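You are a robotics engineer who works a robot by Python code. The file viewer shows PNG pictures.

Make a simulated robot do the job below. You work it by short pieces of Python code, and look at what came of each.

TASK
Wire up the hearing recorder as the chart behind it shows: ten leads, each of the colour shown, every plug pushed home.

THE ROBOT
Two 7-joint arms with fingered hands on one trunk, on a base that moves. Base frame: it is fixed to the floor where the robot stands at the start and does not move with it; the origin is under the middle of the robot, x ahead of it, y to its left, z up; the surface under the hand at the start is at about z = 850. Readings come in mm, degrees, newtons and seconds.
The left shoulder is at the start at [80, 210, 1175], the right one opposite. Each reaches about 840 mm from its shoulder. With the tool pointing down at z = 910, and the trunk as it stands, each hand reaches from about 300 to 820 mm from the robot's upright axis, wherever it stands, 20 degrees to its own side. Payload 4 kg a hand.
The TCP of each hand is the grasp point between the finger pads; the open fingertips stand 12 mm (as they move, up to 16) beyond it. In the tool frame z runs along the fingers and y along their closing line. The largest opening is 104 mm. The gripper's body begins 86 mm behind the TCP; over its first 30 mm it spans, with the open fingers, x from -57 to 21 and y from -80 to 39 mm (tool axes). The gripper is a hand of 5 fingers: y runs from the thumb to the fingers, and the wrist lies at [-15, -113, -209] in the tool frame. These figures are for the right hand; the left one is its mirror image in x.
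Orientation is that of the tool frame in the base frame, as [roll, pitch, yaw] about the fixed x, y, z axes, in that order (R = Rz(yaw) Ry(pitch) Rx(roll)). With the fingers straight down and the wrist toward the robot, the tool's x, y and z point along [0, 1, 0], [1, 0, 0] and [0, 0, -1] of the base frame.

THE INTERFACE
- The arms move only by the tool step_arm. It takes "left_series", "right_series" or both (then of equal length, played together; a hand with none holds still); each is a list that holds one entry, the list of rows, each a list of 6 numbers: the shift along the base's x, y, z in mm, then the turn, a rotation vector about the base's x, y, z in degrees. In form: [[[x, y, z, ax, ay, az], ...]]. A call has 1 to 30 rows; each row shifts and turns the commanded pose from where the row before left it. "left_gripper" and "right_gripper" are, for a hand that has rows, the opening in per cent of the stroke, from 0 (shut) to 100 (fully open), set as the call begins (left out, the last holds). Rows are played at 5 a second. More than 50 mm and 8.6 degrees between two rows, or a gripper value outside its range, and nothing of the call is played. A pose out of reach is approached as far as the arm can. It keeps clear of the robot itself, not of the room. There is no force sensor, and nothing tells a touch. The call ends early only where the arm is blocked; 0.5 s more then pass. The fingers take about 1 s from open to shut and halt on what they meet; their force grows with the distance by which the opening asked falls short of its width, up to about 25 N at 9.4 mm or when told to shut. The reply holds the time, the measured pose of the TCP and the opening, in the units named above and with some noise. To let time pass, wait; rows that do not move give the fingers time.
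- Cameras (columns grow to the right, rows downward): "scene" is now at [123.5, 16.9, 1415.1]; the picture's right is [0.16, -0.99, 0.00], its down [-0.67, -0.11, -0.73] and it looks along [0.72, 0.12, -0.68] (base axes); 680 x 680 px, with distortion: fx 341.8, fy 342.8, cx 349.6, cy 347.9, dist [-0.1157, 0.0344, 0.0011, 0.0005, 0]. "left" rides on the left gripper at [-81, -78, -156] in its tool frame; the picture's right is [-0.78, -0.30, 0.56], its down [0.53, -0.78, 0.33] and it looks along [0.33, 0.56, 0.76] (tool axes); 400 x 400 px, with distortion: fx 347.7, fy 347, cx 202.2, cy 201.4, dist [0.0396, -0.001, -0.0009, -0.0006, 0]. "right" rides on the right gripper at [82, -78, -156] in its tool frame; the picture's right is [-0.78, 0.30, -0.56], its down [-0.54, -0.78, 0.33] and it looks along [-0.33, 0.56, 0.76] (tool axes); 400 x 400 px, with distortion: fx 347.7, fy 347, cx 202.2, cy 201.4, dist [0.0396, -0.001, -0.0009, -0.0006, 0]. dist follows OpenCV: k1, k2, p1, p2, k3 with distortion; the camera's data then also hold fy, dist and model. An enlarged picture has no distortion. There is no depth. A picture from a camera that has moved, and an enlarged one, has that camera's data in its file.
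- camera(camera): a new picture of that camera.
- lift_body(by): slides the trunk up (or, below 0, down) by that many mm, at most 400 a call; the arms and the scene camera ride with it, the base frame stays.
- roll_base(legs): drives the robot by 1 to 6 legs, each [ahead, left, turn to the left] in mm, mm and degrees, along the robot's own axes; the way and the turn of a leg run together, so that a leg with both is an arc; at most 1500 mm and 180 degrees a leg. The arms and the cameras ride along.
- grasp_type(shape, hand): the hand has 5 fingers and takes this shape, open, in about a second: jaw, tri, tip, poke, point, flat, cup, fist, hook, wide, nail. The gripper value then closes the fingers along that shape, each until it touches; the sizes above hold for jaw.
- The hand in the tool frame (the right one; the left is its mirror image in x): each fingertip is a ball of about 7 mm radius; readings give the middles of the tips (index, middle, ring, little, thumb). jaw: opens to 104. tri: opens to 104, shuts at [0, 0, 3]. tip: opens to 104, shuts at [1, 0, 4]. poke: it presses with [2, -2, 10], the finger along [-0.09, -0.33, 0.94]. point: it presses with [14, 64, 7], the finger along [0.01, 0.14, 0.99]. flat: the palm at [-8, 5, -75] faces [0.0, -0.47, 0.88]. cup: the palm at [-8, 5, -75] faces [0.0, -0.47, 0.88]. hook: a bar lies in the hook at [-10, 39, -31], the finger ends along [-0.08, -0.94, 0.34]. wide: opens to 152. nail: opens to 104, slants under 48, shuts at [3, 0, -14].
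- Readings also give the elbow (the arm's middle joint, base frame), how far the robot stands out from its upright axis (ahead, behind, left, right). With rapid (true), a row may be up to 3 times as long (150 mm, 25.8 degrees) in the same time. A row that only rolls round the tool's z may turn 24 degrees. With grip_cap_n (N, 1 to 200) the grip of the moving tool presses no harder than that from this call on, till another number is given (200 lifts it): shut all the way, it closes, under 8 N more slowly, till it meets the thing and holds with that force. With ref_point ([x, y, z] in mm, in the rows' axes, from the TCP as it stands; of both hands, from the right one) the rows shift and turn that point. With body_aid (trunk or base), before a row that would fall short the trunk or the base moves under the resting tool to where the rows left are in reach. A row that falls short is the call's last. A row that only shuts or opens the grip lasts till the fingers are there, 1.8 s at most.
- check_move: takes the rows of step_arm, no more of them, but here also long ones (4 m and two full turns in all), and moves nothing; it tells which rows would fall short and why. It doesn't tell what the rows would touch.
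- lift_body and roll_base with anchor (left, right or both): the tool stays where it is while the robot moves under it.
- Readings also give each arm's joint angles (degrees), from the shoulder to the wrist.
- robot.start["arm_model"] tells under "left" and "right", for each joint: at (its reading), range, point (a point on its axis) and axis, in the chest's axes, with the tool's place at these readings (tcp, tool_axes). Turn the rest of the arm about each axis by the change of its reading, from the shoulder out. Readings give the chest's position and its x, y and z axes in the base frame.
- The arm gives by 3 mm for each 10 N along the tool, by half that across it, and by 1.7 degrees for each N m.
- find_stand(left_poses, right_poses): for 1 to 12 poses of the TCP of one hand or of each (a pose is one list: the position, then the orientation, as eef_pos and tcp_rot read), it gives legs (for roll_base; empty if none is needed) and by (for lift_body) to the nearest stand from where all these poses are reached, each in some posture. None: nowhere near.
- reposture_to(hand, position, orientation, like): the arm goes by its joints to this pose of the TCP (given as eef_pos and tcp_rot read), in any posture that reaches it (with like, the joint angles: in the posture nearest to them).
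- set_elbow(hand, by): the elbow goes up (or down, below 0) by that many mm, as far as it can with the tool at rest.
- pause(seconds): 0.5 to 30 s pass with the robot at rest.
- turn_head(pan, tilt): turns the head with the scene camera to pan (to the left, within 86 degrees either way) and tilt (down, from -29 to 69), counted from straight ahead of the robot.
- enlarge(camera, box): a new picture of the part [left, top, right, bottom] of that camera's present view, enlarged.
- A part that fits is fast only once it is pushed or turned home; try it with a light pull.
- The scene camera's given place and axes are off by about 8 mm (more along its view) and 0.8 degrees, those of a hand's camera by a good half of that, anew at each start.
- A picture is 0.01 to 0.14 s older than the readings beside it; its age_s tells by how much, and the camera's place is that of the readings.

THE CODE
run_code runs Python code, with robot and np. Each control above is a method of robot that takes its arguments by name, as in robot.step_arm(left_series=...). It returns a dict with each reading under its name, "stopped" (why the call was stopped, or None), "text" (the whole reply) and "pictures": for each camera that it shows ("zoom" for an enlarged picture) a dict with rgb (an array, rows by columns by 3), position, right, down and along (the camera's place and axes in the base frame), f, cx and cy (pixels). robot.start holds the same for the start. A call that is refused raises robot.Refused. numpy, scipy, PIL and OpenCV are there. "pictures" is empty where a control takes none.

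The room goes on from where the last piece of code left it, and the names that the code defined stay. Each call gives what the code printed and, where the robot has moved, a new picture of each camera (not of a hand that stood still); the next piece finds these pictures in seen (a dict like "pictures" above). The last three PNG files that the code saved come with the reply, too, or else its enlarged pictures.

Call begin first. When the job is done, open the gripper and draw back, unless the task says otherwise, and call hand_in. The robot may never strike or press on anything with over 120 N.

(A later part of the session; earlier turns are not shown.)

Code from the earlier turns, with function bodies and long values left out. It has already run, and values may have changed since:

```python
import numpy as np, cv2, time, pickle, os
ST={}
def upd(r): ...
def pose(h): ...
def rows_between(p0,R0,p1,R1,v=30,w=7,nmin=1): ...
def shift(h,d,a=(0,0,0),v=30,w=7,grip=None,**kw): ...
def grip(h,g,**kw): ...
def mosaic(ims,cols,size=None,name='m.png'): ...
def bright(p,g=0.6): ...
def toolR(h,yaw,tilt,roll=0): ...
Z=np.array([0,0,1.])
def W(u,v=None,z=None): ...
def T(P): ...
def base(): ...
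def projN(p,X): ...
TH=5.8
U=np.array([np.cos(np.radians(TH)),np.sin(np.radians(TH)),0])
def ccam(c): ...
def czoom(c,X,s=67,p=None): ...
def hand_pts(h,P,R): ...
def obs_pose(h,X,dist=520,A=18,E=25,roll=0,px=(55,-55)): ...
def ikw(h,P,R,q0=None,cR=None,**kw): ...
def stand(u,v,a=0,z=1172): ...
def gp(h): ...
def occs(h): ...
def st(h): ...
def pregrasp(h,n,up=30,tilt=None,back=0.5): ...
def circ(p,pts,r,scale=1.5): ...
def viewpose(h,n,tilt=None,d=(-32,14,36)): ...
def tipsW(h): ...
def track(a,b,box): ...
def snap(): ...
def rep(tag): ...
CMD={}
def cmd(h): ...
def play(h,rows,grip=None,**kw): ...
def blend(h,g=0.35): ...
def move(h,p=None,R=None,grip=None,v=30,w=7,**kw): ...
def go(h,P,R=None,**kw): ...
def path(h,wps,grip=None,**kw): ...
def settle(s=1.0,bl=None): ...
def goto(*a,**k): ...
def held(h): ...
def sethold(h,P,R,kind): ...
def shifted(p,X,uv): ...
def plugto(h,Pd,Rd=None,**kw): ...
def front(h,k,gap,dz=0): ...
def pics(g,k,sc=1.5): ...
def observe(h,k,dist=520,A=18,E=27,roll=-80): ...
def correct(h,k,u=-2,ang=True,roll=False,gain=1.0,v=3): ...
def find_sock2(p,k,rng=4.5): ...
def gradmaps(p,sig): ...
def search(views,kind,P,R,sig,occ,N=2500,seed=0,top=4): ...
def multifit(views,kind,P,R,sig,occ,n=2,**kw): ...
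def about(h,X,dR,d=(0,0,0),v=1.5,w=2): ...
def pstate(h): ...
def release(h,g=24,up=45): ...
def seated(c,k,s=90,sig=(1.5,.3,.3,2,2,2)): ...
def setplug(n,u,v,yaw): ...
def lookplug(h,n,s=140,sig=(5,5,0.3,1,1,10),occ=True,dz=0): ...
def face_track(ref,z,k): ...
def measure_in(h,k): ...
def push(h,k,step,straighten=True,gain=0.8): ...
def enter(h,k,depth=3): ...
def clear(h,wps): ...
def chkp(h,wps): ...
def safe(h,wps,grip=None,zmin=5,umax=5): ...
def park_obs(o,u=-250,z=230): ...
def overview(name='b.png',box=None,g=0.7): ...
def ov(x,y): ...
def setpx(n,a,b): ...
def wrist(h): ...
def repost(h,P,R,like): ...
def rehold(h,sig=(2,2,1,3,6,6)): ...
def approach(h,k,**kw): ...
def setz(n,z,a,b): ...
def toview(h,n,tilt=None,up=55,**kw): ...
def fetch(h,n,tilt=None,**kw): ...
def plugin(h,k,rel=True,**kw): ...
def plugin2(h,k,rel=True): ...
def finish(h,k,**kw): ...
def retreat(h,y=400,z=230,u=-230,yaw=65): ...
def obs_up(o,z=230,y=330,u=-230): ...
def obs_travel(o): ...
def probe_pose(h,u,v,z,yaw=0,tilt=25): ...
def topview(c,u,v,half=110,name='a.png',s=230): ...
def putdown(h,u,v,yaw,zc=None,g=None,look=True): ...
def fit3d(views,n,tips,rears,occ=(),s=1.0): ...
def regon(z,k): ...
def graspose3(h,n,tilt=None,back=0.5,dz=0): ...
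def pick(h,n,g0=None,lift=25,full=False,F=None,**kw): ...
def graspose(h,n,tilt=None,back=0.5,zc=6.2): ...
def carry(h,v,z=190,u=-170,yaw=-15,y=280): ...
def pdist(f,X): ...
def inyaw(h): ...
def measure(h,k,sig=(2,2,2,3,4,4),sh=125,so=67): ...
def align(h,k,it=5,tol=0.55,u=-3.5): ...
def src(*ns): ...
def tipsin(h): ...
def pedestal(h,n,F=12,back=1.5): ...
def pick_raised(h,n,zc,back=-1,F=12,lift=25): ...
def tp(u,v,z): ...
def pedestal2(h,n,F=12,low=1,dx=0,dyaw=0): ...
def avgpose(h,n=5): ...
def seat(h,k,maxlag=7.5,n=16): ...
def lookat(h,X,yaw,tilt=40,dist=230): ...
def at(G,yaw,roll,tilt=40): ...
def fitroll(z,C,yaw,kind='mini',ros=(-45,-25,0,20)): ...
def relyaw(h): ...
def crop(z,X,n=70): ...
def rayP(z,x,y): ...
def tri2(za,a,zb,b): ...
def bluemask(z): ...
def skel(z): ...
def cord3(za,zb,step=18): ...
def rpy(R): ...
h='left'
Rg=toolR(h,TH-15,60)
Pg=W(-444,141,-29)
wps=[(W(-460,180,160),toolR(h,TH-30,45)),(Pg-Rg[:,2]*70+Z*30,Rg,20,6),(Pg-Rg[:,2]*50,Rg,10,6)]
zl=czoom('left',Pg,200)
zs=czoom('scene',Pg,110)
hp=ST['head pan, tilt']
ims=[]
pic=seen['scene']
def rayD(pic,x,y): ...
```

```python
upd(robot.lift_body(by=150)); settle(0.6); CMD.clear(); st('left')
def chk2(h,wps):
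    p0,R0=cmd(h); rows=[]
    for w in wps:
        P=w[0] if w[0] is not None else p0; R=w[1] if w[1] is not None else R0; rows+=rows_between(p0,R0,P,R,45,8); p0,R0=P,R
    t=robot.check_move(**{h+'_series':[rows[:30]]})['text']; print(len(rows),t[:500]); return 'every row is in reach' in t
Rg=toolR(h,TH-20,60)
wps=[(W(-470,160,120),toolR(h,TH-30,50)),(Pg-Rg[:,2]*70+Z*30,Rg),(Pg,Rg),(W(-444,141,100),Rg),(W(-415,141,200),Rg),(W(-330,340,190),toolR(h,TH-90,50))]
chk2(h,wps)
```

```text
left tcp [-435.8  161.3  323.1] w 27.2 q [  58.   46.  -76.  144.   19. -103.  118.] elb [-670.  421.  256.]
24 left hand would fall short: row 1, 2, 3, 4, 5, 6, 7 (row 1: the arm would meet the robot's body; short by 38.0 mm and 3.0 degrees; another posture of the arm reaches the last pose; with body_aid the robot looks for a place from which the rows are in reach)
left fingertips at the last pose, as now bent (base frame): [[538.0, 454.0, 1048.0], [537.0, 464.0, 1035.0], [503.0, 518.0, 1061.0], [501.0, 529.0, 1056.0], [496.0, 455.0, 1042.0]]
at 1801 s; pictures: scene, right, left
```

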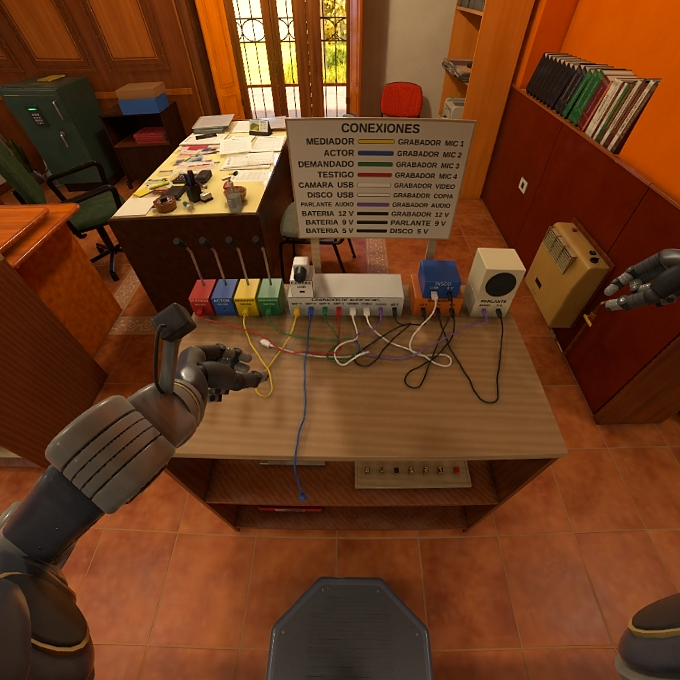

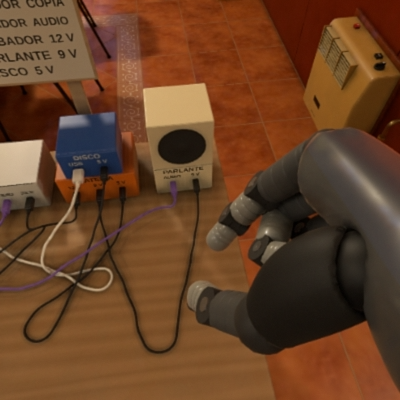

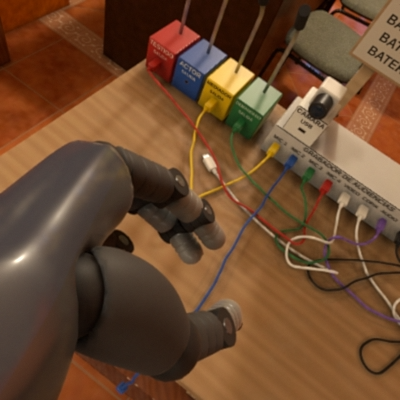

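```python
for yaw,tilt in [(-20,60),(-30,55),(-40,55)]:
    Rg=toolR(h,TH+yaw,tilt)
    wps=[(W(-380,160,260),toolR(h,TH-45,45)),(W(-440,160,110),toolR(h,TH+min(yaw,-35),50)),(Pg-Rg[:,2]*60+Z*20,Rg),(Pg,Rg),(W(-444,141,100),Rg),(W(-415,141,200),toolR(h,TH-40,50)),(W(-330,340,190),toolR(h,TH-90,50))]
    print(yaw,tilt); chk2(h,wps)
```

```text
-20 60
24 left hand would fall short: row 9, 10, 11 (row 9: joint 7 at its end (1 is at the shoulder); short by 11.0 mm and 2.0 degrees; another posture of the arm reaches the last pose; with body_aid the robot looks for a place from which the rows are in reach)
left fingertips at the last pose, as now bent (base frame): [[538.0, 453.0, 1048.0], [537.0, 464.0, 1035.0], [503.0, 517.0, 1061.0], [501.0, 528.0, 1056.0], [495.0, 454.0, 1042.0]]
-30 55
24 every row is in reach
left fingertips at the last pose, as now bent (base frame): [[538.0, 453.0, 1048.0], [537.0, 464.0, 1035.0], [503.0, 517.0, 1061.0], [501.0, 528.0, 1056.0], [495.0, 455.0, 1042.0]]
-40 55
24 every row is in reach
left fingertips at the last pose, as now bent (base frame): [[538.0, 453.0, 1048.0], [537.0, 464.0, 1035.0], [503.0, 517.0, 1061.0], [501.0, 529.0, 1056.0], [495.0, 455.0, 1042.0]]
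at 1801 s; pictures: scene
```

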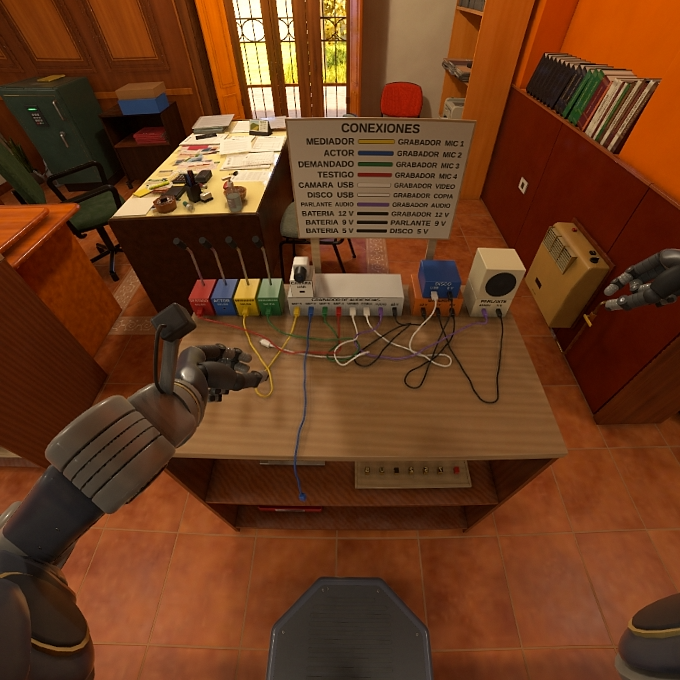

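```python
Rg=toolR(h,TH-32,57); Pg=W(-450,141.5,-44)
wps=[(W(-380,160,260),toolR(h,TH-45,45)),(W(-460,160,110),toolR(h,TH-38,50)),(Pg-Rg[:,2]*60+Z*20,Rg,20,6),(Pg-Rg[:,2]*40,Rg,10,6)]
if chk2(h,wps):
    r=path(h,wps,grip=22); settle(1.0,h); st(h); print(ST['left_fingertips'],T(tipsW(h)).round(1))
    zl=czoom('left',Pg,200); zs=czoom('scene',Pg,90)
    for X_,e in cord3(zl,zs,16): print(T(X_).round(1),round(e,2))
    mosaic([bright(zl),bright(zs)],2,size=680,name='a.png')
```

```text
10 left hand would fall short: row 10 (row 10: joint 7 at its end (1 is at the shoulder); short by 35.0 mm and 1.0 degrees; another posture of the arm reaches the last pose; with body_aid the robot looks for a place from which the rows are in reach)
left fingertips at the last pose, as now bent (base frame): [[403.0, 280.0, 836.0], [395.0, 284.0, 822.0], [329.0, 285.0, 841.0], [319.0, 289.0, 835.0], [380.0, 244.0, 830.0]]
at 1801 s; pictures: scene
```

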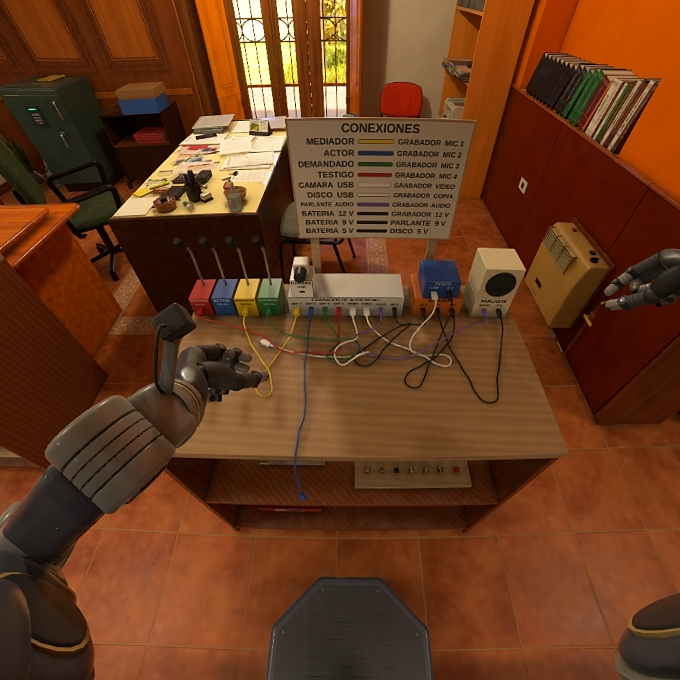

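```python
def chk3(h,wps):
    p0,R0=cmd(h); rows=[]
    for w in wps:
        P=w[0] if w[0] is not None else p0; R=w[1] if w[1] is not None else R0; rows+=rows_between(p0,R0,P,R,45,8); p0,R0=P,R
    t=robot.check_move(**{h+'_series':[rows[:30]]})['text']; return t.split('\n')[0][:150]
for yaw,tilt in [(-32,50),(-40,57),(-40,50),(-48,57),(-48,50),(-32,43)]:
    Rg=toolR(h,TH+yaw,tilt)
    wps=[(W(-380,160,260),toolR(h,TH-45,45)),(W(-460,160,110),toolR(h,TH-42,50)),(Pg-Rg[:,2]*60+Z*20,Rg),(Pg-Rg[:,2]*40-Z*10,Rg),(Pg-Z*20,Rg),(W(-444,141,100),Rg),(W(-415,141,200),toolR(h,TH-45,50))]
    print(yaw,tilt,chk3(h,wps))
```

```text
-32 50 every row is in reach
-40 57 every row is in reach
-40 50 every row is in reach
-48 57 every row is in reach
-48 50 every row is in reach
-32 43 every row is in reach
at 1801 s; pictures: scene
```

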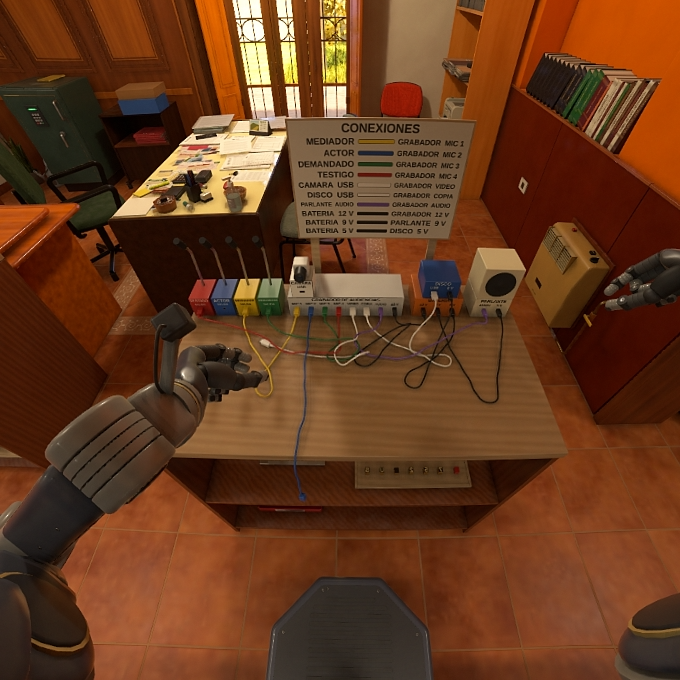

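```python
Rg=toolR(h,TH-39,55)
wps=[(W(-380,160,260),toolR(h,TH-45,45)),(W(-460,160,110),toolR(h,TH-42,50)),(Pg-Rg[:,2]*60+Z*20,Rg,20,6),(Pg-Rg[:,2]*40,Rg,10,6)]
if chk2(h,wps):
    r=path(h,wps,grip=22); settle(1.0,h); st(h); print(ST['left_fingertips'],T(tipsW(h)).round(1))
    zl=czoom('left',Pg,200); zs=czoom('scene',Pg,90)
    for X_,e in cord3(zl,zs,16): print(T(X_).round(1),round(e,2))
    mosaic([bright(zl),bright(zs)],2,size=680,name='a.png')
```

```text
10 every row is in reach
left fingertips at the last pose, as now bent (base frame): [[407.0, 281.0, 837.0], [399.0, 286.0, 823.0], [335.0, 295.0, 845.0], [325.0, 300.0, 839.0], [380.0, 248.0, 831.0]]
left tcp [-477.   164.3  -22.9] w 23.9 q [ 18. -35. -13.  89.   3.   7.  56.] elb [-948.  177.  239.]
[[-8.4, 18.2, 4.1], [8.9, 18.6, 4.3], [24.4, -6.8, -55.0], [35.8, -8.7, -62.3], [-0.6, -19.8, 2.5]] [[-459.2  173.3  -18.4]
 [-466.6  179.8  -32.6]
 [-527.2  196.1  -11. ]
 [-538.1  202.5  -16.1]
 [-487.7  147.4  -23.9]]
[-382.5  137.     4.2] 0.04
[-391.9  137.2    4.3] 0.02
[-398.8  137.6    2.8] 0.01
[-406.4  138.4    1.8] 0.0
[-410.1  139.    -1.5] 0.01
[-415.7  139.9   -3.4] 0.03
[-422.6  140.8   -4.2] 0.03
[-426.7  141.    -7.3] 0.01
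[-430.3  141.3  -10.6] 0.06
[-432.6  141.6  -15. ] 0.08
[-435.6  142.2  -19.1] 0.11
[-438.3  142.9  -23.5] 0.05
[-440.8  143.5  -28.2] 0.11
[-442.9  143.7  -33.4] 0.11
[-445.4  143.4  -38.2] 0.08
[-446.9  143.4  -44.3] 0.04
[-448.8  143.6  -49.9] 0.03
[-450.2  143.4  -57.3] 0.18
[-455.2  138.7 -230.8] 6.06
at 1807 s; pictures: scene, left, a.png
```

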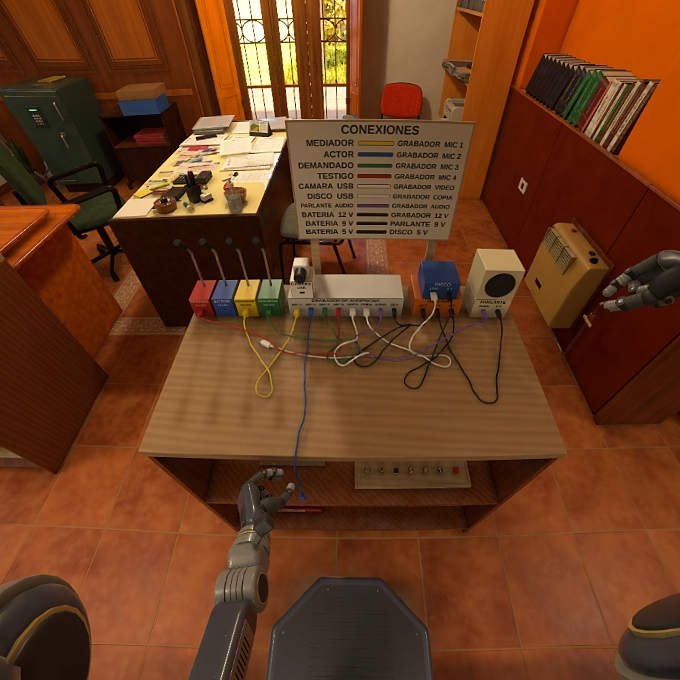

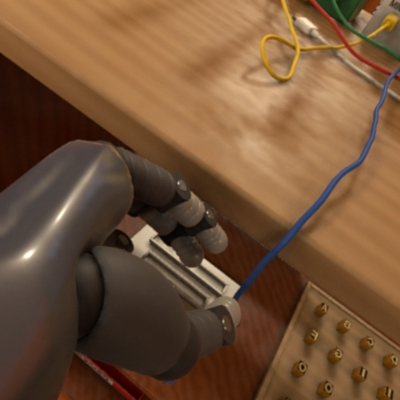

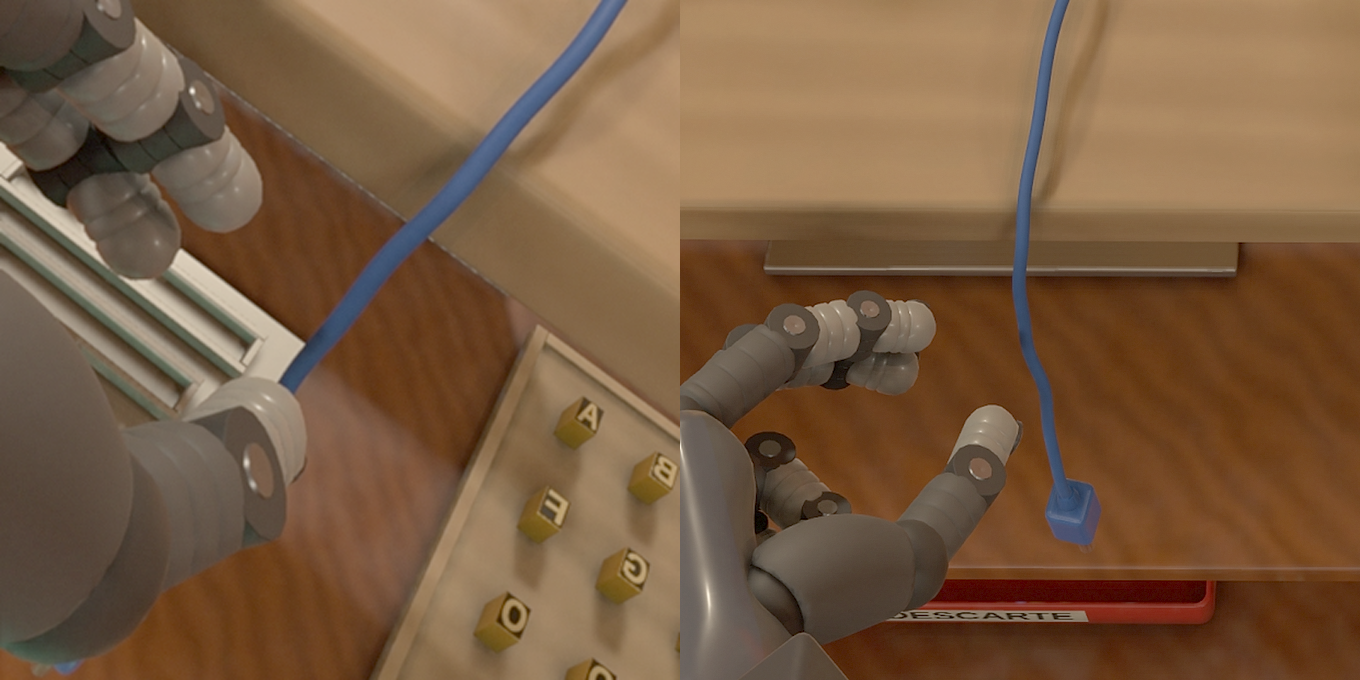

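```python
Pg=W(-448.5,143,-44)
wps=[(Pg,Rg),(W(-446,143,100),Rg),(W(-415,143,200),toolR(h,TH-45,50)),(W(-330,340,190),toolR(h,TH-90,50)),(W(-335,190,20),toolR(h,TH-100,15))]
print(chk3(h,wps))
r=upd(robot.set_elbow(hand='left',by=60)); CMD.clear(); st(h); print(r['text'][:200])
print(chk3(h,wps))
```

```text
left hand would fall short: row 9, 10, 11, 12, 13, 14 (row 9: joint 5 at its end (1 is at the shoulder); short by 24.0 mm and 5.0 degrees; another pos
left tcp [-477.2  164.2  -22.9] w 23.9 q [ 18. -35. -13.  89.   3.   7.  56.] elb [-948.  177.  239.]
t: 1807.3
left_eef_pos: [388.9, 268.9, 831.4]
left_tcp_rot: [-180.0, 54.7, 146.8]
left_gripper_width: 23.9
left_shape: tri
left_fingertips: [[-8.4, 18.2, 4.1], [8.9, 18.6, 4.3], [24.4, -6.8, -55.0], [
left hand would fall short: row 9, 10, 11, 12, 13, 14 (row 9: joint 5 at its end (1 is at the shoulder); short by 24.0 mm and 5.0 degrees; another pos
at 1807 s; pictures: scene
```

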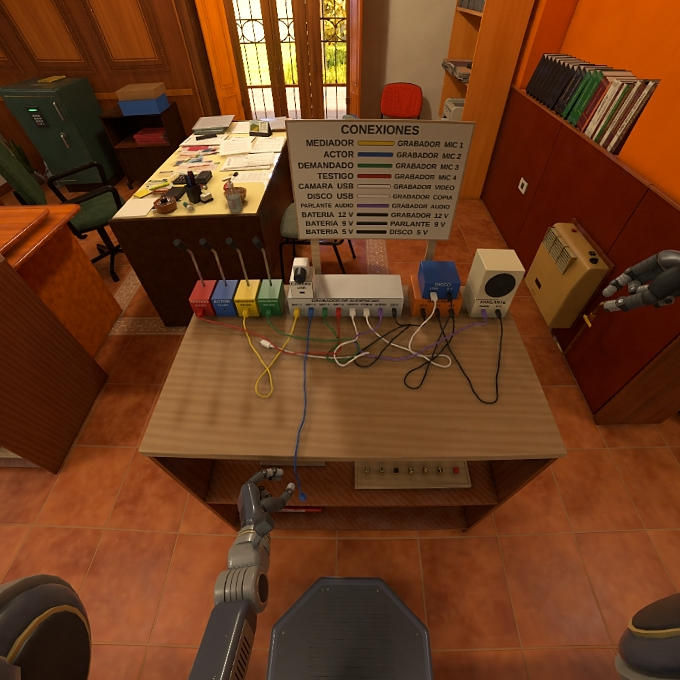

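```python
shift(h,-Rg[:,2]*25,v=10); settle(0.5)
r=upd(robot.lift_body(by=-170,anchor='left')); print(r['stopped']); settle(0.6); CMD.clear(); st(h); st('right'); print(T(ST['chest position']),ST['trunk travel left (down, up)'])
```

```text
None
left tcp [-492.6  176.6   -7.1] w 23.9 q [ 18. -50. -13. 130.  -1. -18.  56.] elb [-1005.   163.   129.]
right tcp [-341.2 -380.8  211.9] w 21.9 q [ 71.  62. -38.  93.  67. -89.  35.] elb [-698. -439.  153.]
[-849.4    20.37  305.  ] [-534.0, 306.0]
at 1813 s; pictures: scene, right, left
```

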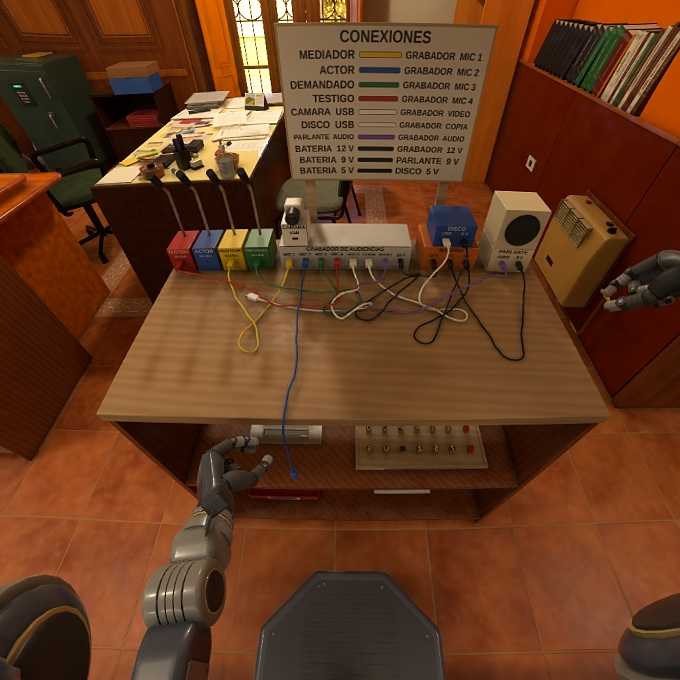

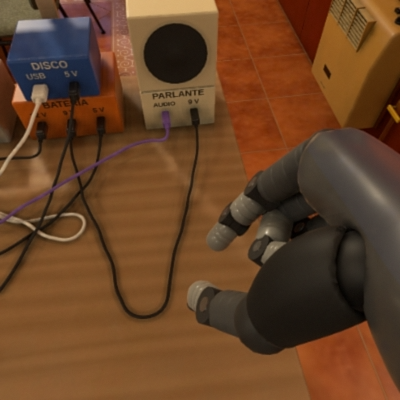

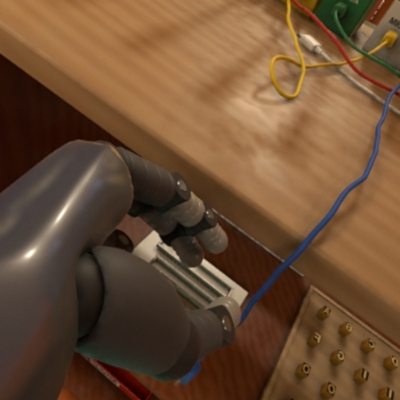

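```python
dz=240
wps=[(Pg,Rg),(W(-415,143,200-dz),toolR(h,TH-45,50)),(W(-330,340,190-dz),toolR(h,TH-90,50))]
print(chk3(h,wps)); print(chk3(h,wps+[(W(-335,190,20-dz),toolR(h,TH-100,15))])); print(chk3(h,wps+[(W(-335,190,20-dz+150),toolR(h,TH-100,15))]))
r=upd(robot.set_elbow(hand='left',by=30)); CMD.clear(); st(h); print(r['text'][-300:])
```

```text
every row is in reach
every row is in reach
every row is in reach
left tcp [-493.   176.2   -7.6] w 23.9 q [-81. -54.  17. 130. -52. -69. 160.] elb [-812.  479.  143.]
, -353.7, 1007.1]
trunk travel left (down, up): [-534.0, 306.0]
robot x, y, heading: [33.0, 85.9, 5.3]
stands out: [549.0, 270.0, 528.0, 525.0]
chest position: [34.0, 88.7, 1159.0]
chest axes: [[0.9955, 0.0942, -0.0021], [-0.0942, 0.9955, 0.0003], [0.0021, -0.0001, 1.0]]
head pan, tilt: [-0.1, 49.9]
at 1816 s; pictures: scene
```

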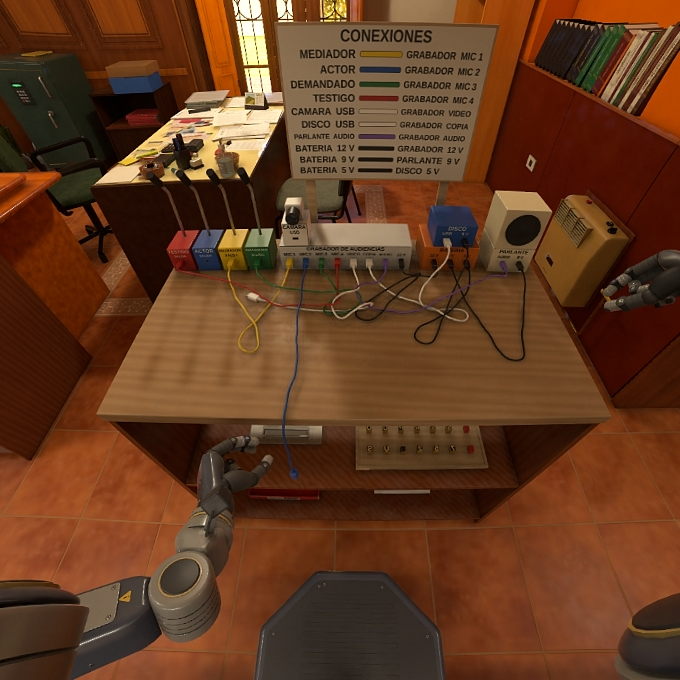

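```python
t1=chk3(h,wps); print(t1); print(chk3(h,wps+[(W(-335,190,20-dz),toolR(h,TH-100,15))])); print(chk3(h,wps+[(W(-335,190,20-dz+150),toolR(h,TH-100,15))]))
if 'every row' in t1:
    path(h,[(Pg-Rg[:,2]*25,Rg,10,5)],grip=22); settle(0.6); path(h,[(Pg,Rg,5,5)]); settle(0.8,h); st(h); print(T(tipsW(h)).round(1))
    zl=czoom('left',Pg,160); zs=czoom('scene',Pg,70); P,R=pose(h)
    for X_,e in cord3(zl,zs,16): print(T(X_).round(1),round(e,2),((X_-P)@R).round(1))
    mosaic([bright(zl),bright(zs)],2,size=680,name='a.png')
```

```text
every row is in reach
every row is in reach
every row is in reach
left tcp [-450.7  143.7  -43.4] w 24.8 q [-81. -39.  24. 119. -48. -64. 151.] elb [-809.  433.   82.]
[[-434.   152.2  -37.2]
 [-440.2  159.2  -53.1]
 [-500.8  175.6  -31.5]
 [-511.7  182.1  -36.6]
 [-461.3  126.8  -44.4]]
[-410.1  140.1   -4.2] 0.03 [-51.5  22.8   4.9]
[-417.8  140.2   -2.5] 0.02 [-49.4  18.   -1. ]
[-421.9  140.6   -3.4] 0.02 [-46.7  15.7  -3.2]
[-425.2  140.8   -5. ] 0.03 [-43.8  13.8  -4.5]
[-427.5  141.    -7.5] 0.05 [-40.7  12.5  -4.7]
[-430.3  141.1   -9.3] 0.02 [-37.9  10.8  -5.5]
[-432.9  141.3  -11.6] 0.0 [-34.8   9.4  -5.8]
[-434.   141.7  -15.1] 0.01 [-31.3   8.9  -4.7]
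[-435.6  142.1  -18.1] 0.09 [-28.    8.2  -4.2]
[-438.1  142.5  -20.5] 0.05 [-24.8   7.   -4.7]
[-439.1  143.1  -24.5] 0.1 [-20.8   6.9  -3.3]
[-441.3  143.4  -27.1] 0.04 [-17.6   5.7  -3.4]
[-443.2  143.5  -30. ] 0.02 [-14.4   4.6  -2.8]
[-444.3  143.3  -34.1] 0.02 [-10.6   3.8  -1.1]
[-445.7  143.3  -37.7] 0.07 [-7.   2.8  0.1]
[-446.9  143.2  -41.7] 0.01 [-3.3  2.   1.7]
[-448.2  143.2  -45.8] 0.11 [0.7 1.2 3.2]
[-449.1  143.4  -50.7] 0.01 [5.2 0.8 5.4]
[-450.6  143.4  -54.8] 0.04 [ 9.1 -0.1  6.8]
[-451.3  143.1  -60.1] 0.04 [13.7 -0.8  9.6]
[-451.7  142.6  -66.6] 0.01 [19.  -1.5 13.3]
[-453.2  142.1  -70.1] 1.07 [22.3 -2.8 14.7]
[-453.6  142.7  -77.2] 2.79 [28.5 -2.6 18.2]
at 1820 s; pictures: scene, left, a.png
```

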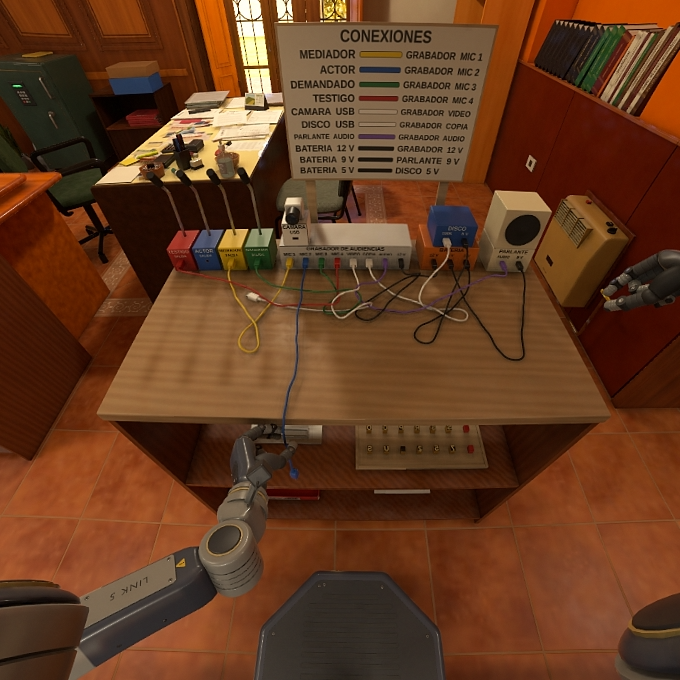

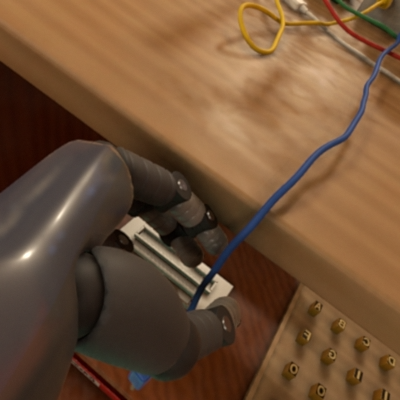

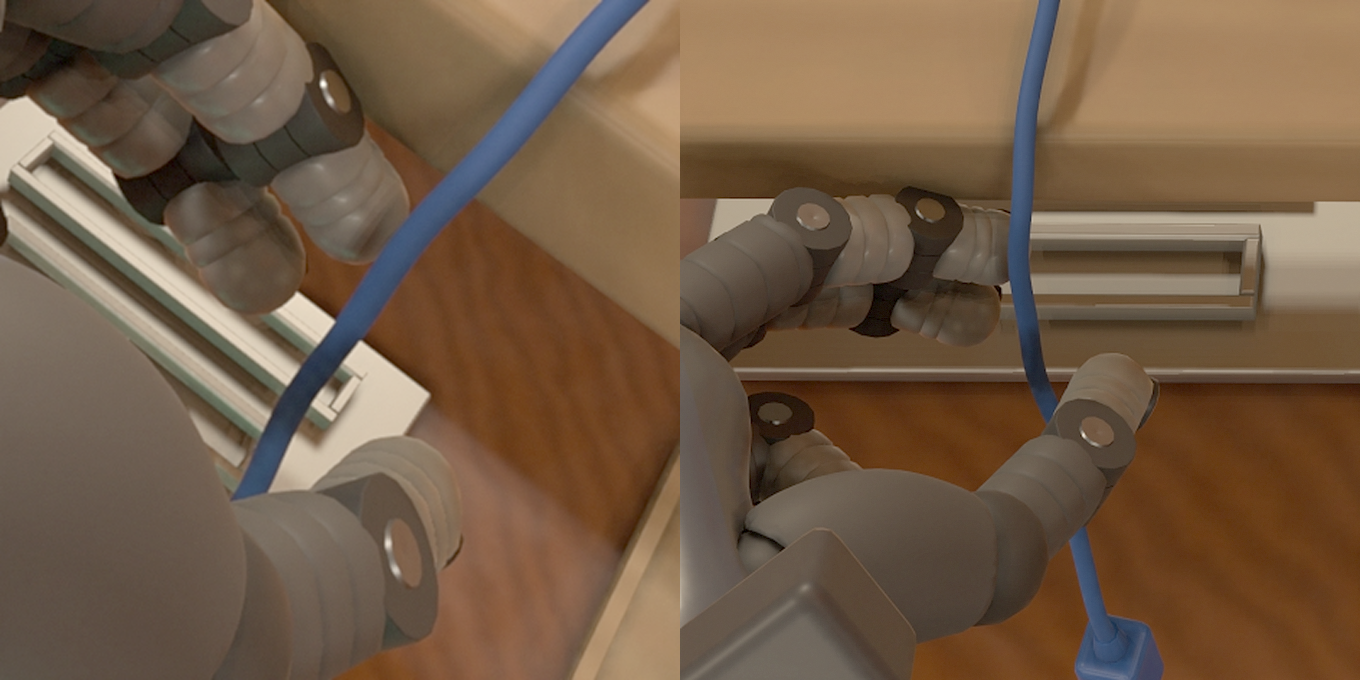

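```python
shift(h,Rg[:,2]*2,v=2); settle(0.5)
grip(h,0,grip_cap_n=10); settle(1.0); print(ST['left_gripper_width'],ST['left_fingertips'])
z0=czoom('left',Pg,160)
shift(h,Z*30-U*2,v=6); settle(0.8,h); st(h)
zl=czoom('left',pose(h)[0],160); zs=czoom('scene',pose(h)[0]-Z*40,110)
mosaic([bright(z0),bright(zl),bright(zs)],3,size=520,name='a.png')
```

```text
0.0 [[-8.8, -0.1, 3.1], [10.2, 2.9, 5.1], [24.8, -7.2, -63.8], [36.3, -6.5, -70.1], [-0.7, -5.9, 3.3]]
left tcp [-447.9  141.3  -15.4] w 0.0 q [-83. -40.  27. 124. -44. -66. 146.] elb [-803.  432.   84.]
at 1828 s; pictures: scene, left, a.png
```

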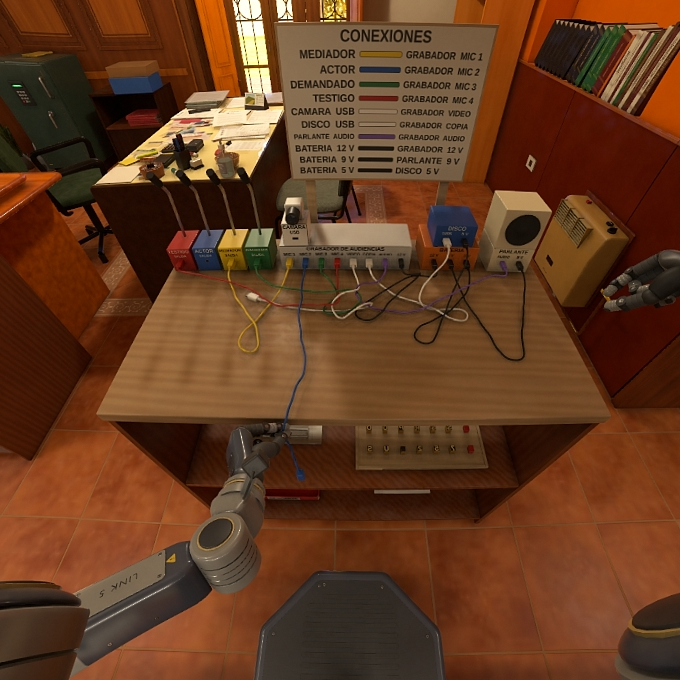

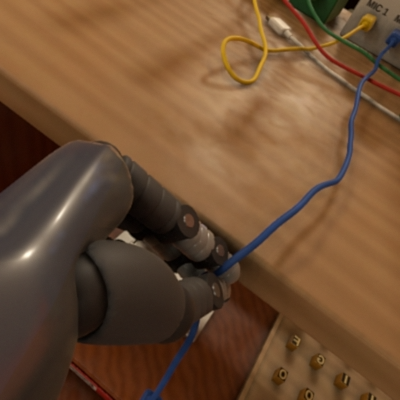

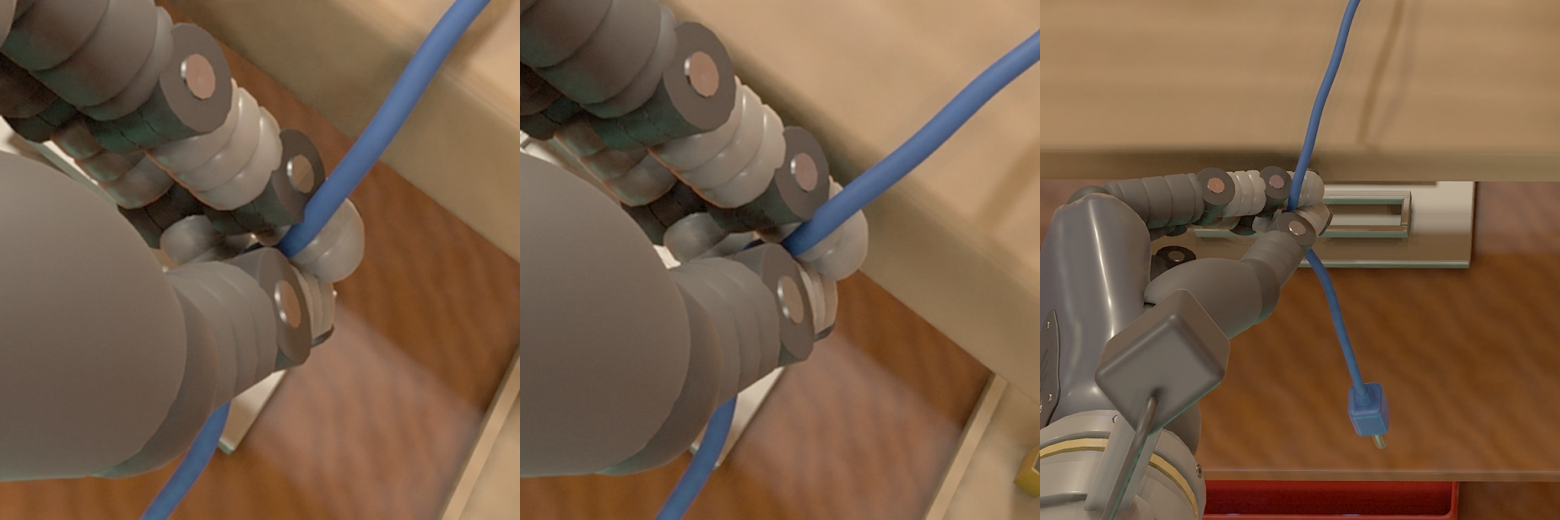

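```python
r=upd(robot.lift_body(by=90)); settle(1.0); CMD.clear(); st(h)
P,R=pose(h); zl=czoom('left',P-Z*60,260); zs=czoom('scene',P-Z*60,150)
for X_,e in cord3(zs,zl,30): print(T(X_).round(1),round(e,2))
mosaic([bright(zl),bright(zs)],2,size=680,name='a.png')
```

```text
left tcp [-448.4  140.9   74.7] w 0.0 q [-82. -40.  27. 124. -44. -66. 146.] elb [-803.  429.  176.]
[-298.4  118.6   49.9] 6.01
[-313.2  122.4   48. ] 0.29
[-333.8  125.4   54.4] 0.14
[-364.7  127.    80.4] 0.09
[-385.8  128.    90.2] 0.01
[-400.1  130.4   90.4] 0.08
[-416.4  132.3   95.5] 0.03
[-430.4  133.6   95.9] 0.02
[-440.5  136.7   90.8] 0.02
[-452.2  138.4   89.2] 0.8
[-463.8  133.    62. ] 3.94
[-463.3  130.2   39.8] 0.19
[-467.2  128.6   19.7] 0.44
[-471.   127.2   -3.2] 0.23
[-472.6  125.9  -31.8] 0.66
[-472.   124.9  -64.9] 4.08
at 1831 s; pictures: scene, right, left, a.png
```

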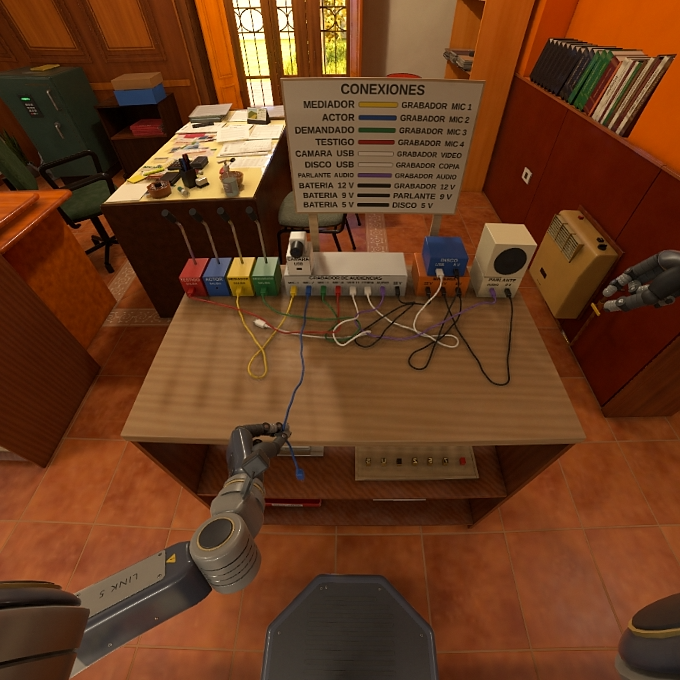

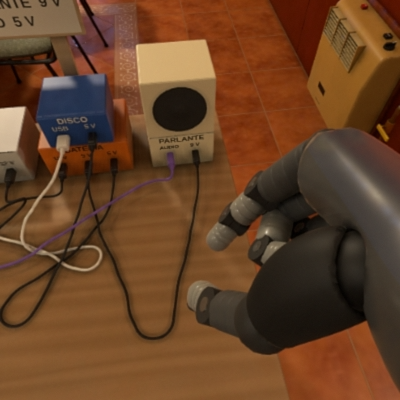

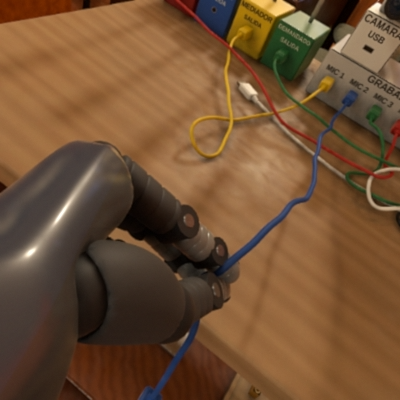

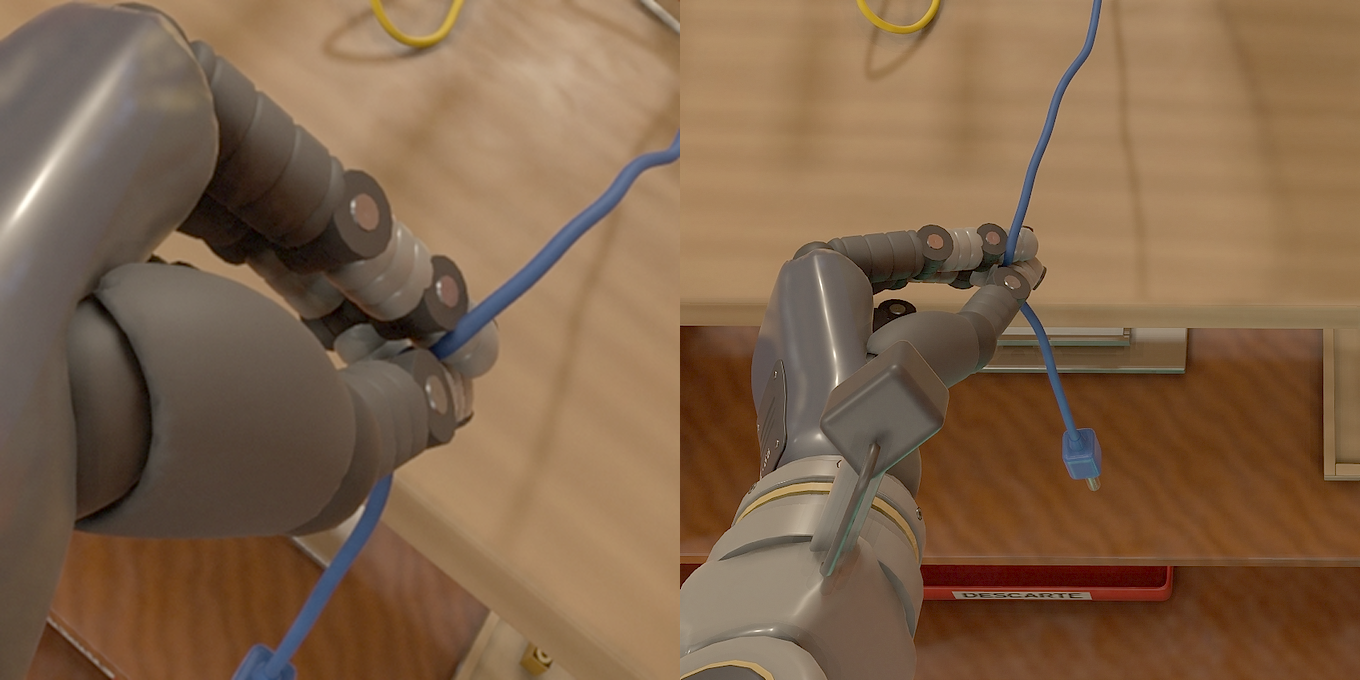

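```python
path(h,[(W(-415,141,75),toolR(h,TH-45,52),6,3)]); settle(0.6)
r=upd(robot.lift_body(by=108)); settle(1.0); CMD.clear(); st(h)
wps=[(W(-340,200,185),toolR(h,TH-60,50),8,3),(W(-305,320,182),toolR(h,TH-90,50),10,3)]
if chk2(h,wps):
    path(h,wps); settle(1.5,h); st(h)
    P,R=pose(h); zl=czoom('left',P-Z*60,300); zs=czoom('scene',P-Z*80,170)
    mosaic([bright(zl),bright(zs)],2,size=680,name='a.png')
```

```text
left tcp [-414.9  141.9  182.9] w 0.0 q [-88. -40.  42. 123. -30. -59. 134.] elb [-788.  433.  282.]
7 every row is in reach
left fingertips at the last pose, as now bent (base frame): [[545.0, 433.0, 1042.0], [547.0, 444.0, 1026.0], [535.0, 506.0, 1060.0], [533.0, 518.0, 1053.0], [539.0, 438.0, 1035.0]]
left tcp [-304.4  320.4  182.7] w 0.0 q [-106.  -56.   97.   67.  114.  -54.  -12.] elb [-718.  473.  332.]
at 1845 s; pictures: scene, right, left, a.png
```

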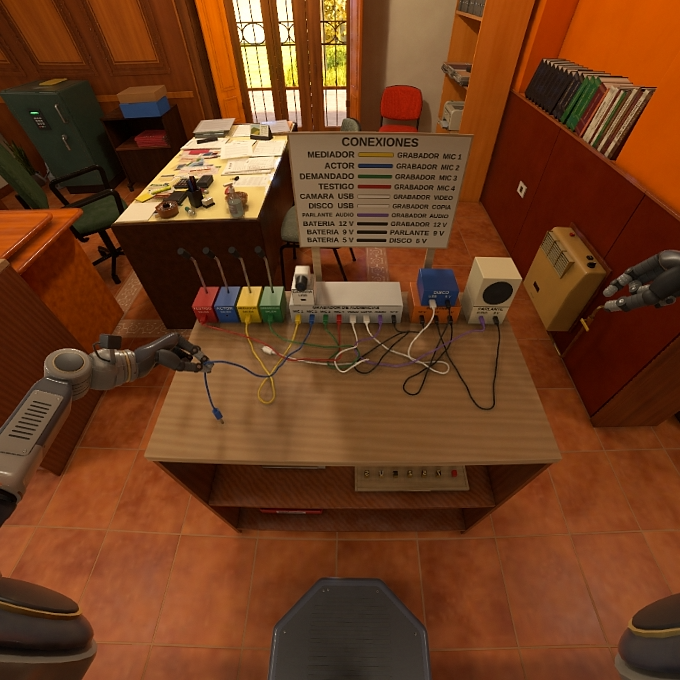

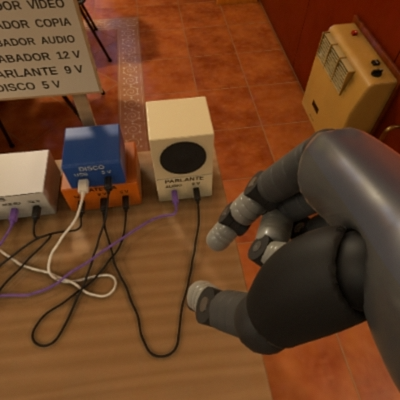

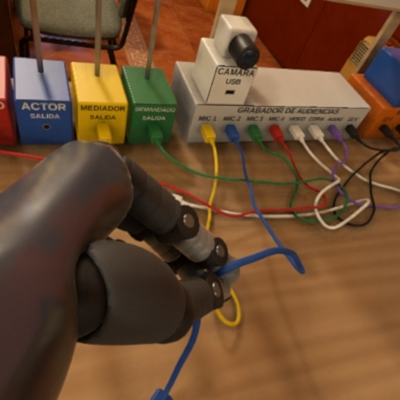

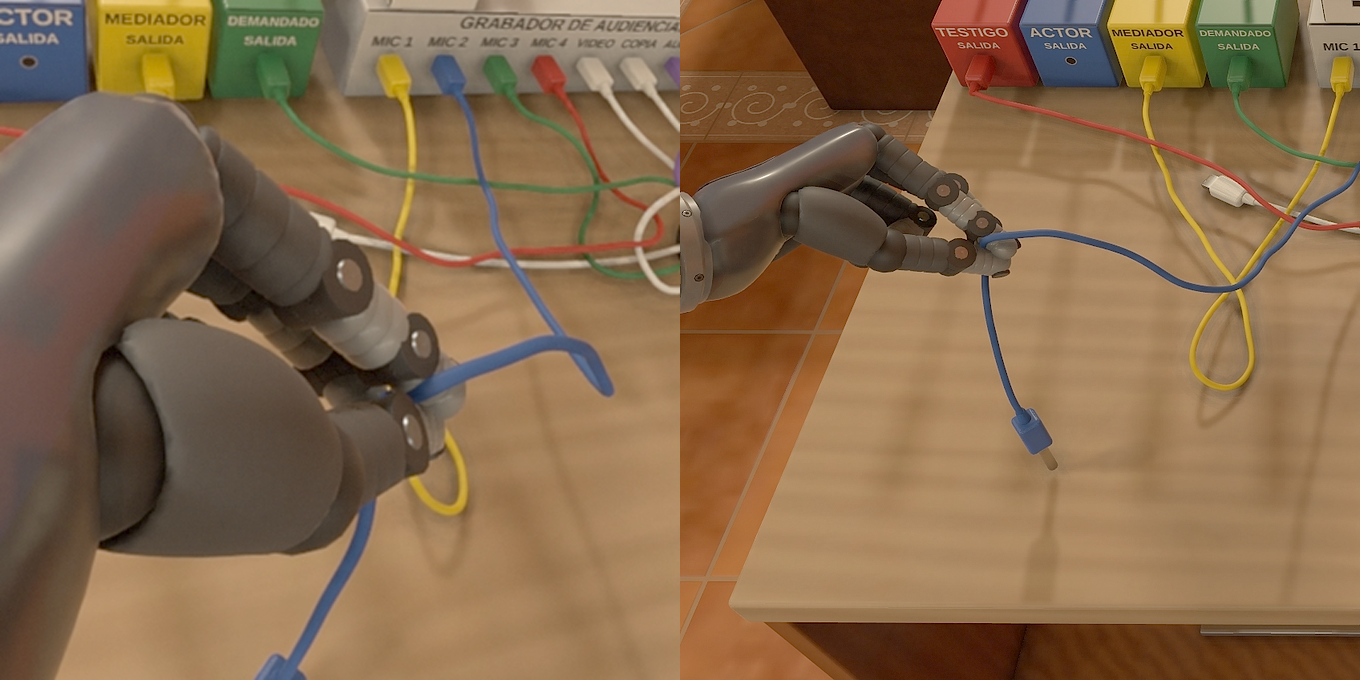

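```python
wps=[(W(-290,325,178),toolR(h,TH-95,42),6,3),(W(-300,290,135),toolR(h,TH-98,30),7,3),(W(-315,245,80),toolR(h,TH-100,20),7,3),(W(-325,215,42),toolR(h,TH-102,14),6,3)]
print(clear(h,wps))
if chk2(h,wps):
    path(h,wps); settle(1.0,h); st(h)
    P,R=pose(h); zs=czoom('scene',W(-300,270,20),150); zl=ccam('left')
    mosaic([bright(zl),bright(zs)],2,size=680,name='a.png')
```

```text
(64, -238)
8 left hand would fall short: row 1, 2, 7 (row 1: joint 1 at its end (1 is at the shoulder); short by 6.0 mm and 3.0 degrees; another posture of the arm reaches the last pose; with body_aid the robot looks for a place from which the rows are in reach)
left fingertips at the last pose, as now bent (base frame): [[532.0, 325.0, 897.0], [537.0, 343.0, 892.0], [535.0, 375.0, 955.0], [536.0, 388.0, 957.0], [529.0, 334.0, 895.0]]
at 1845 s; pictures: scene
```

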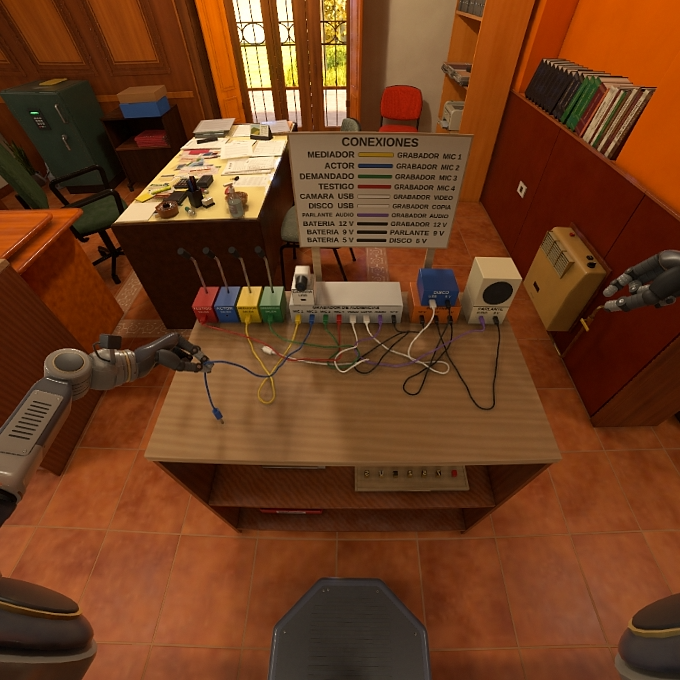

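```python
r=upd(robot.set_elbow(hand='left',by=-50)); CMD.clear(); settle(0.5); st(h)
print(chk3(h,wps))
wps2=[(W(-295,325,178),toolR(h,TH-90,42),6,3),(W(-300,290,135),toolR(h,TH-92,32),7,3),(W(-315,245,80),toolR(h,TH-92,25),7,3),(W(-325,215,42),toolR(h,TH-92,20),6,3)]
print(chk3(h,wps2))
```

```text
left tcp [-304.4  320.4  182.7] w 0.0 q [-106.  -54.  100.   67.  110.  -56.  -12.] elb [-720.  466.  326.]
left hand would fall short: row 1, 2, 7 (row 1: joint 1 at its end (1 is at the shoulder); short by 6.0 mm and 3.0 degrees; another posture of the arm
left hand would fall short: row 3, 4 (row 3: joint 1 at its end (1 is at the shoulder); short by 20.0 mm and 3.0 degrees; another posture of the arm r
at 1847 s; pictures: scene
```

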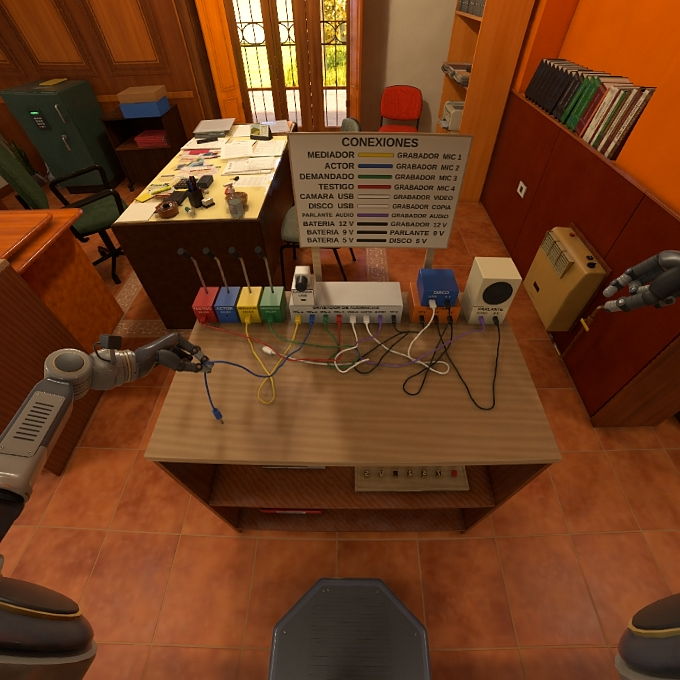

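```python
r=upd(robot.roll_base(legs=[[100,0,0]],anchor='left')); print(r['stopped']); settle(0.8); CMD.clear(); st(h); print(base())
print(chk3(h,wps)); print(chk3(h,wps2))
```

```text
None
left tcp [-305.9  319.4  184.1] w 0.0 q [-83. -50.  90.  86. 105. -60. -10.] elb [-718.  454.  306.]
[-750.96   21.72   -0.5 ]
every row is in reach
every row is in reach
at 1851 s; pictures: scene, right
```

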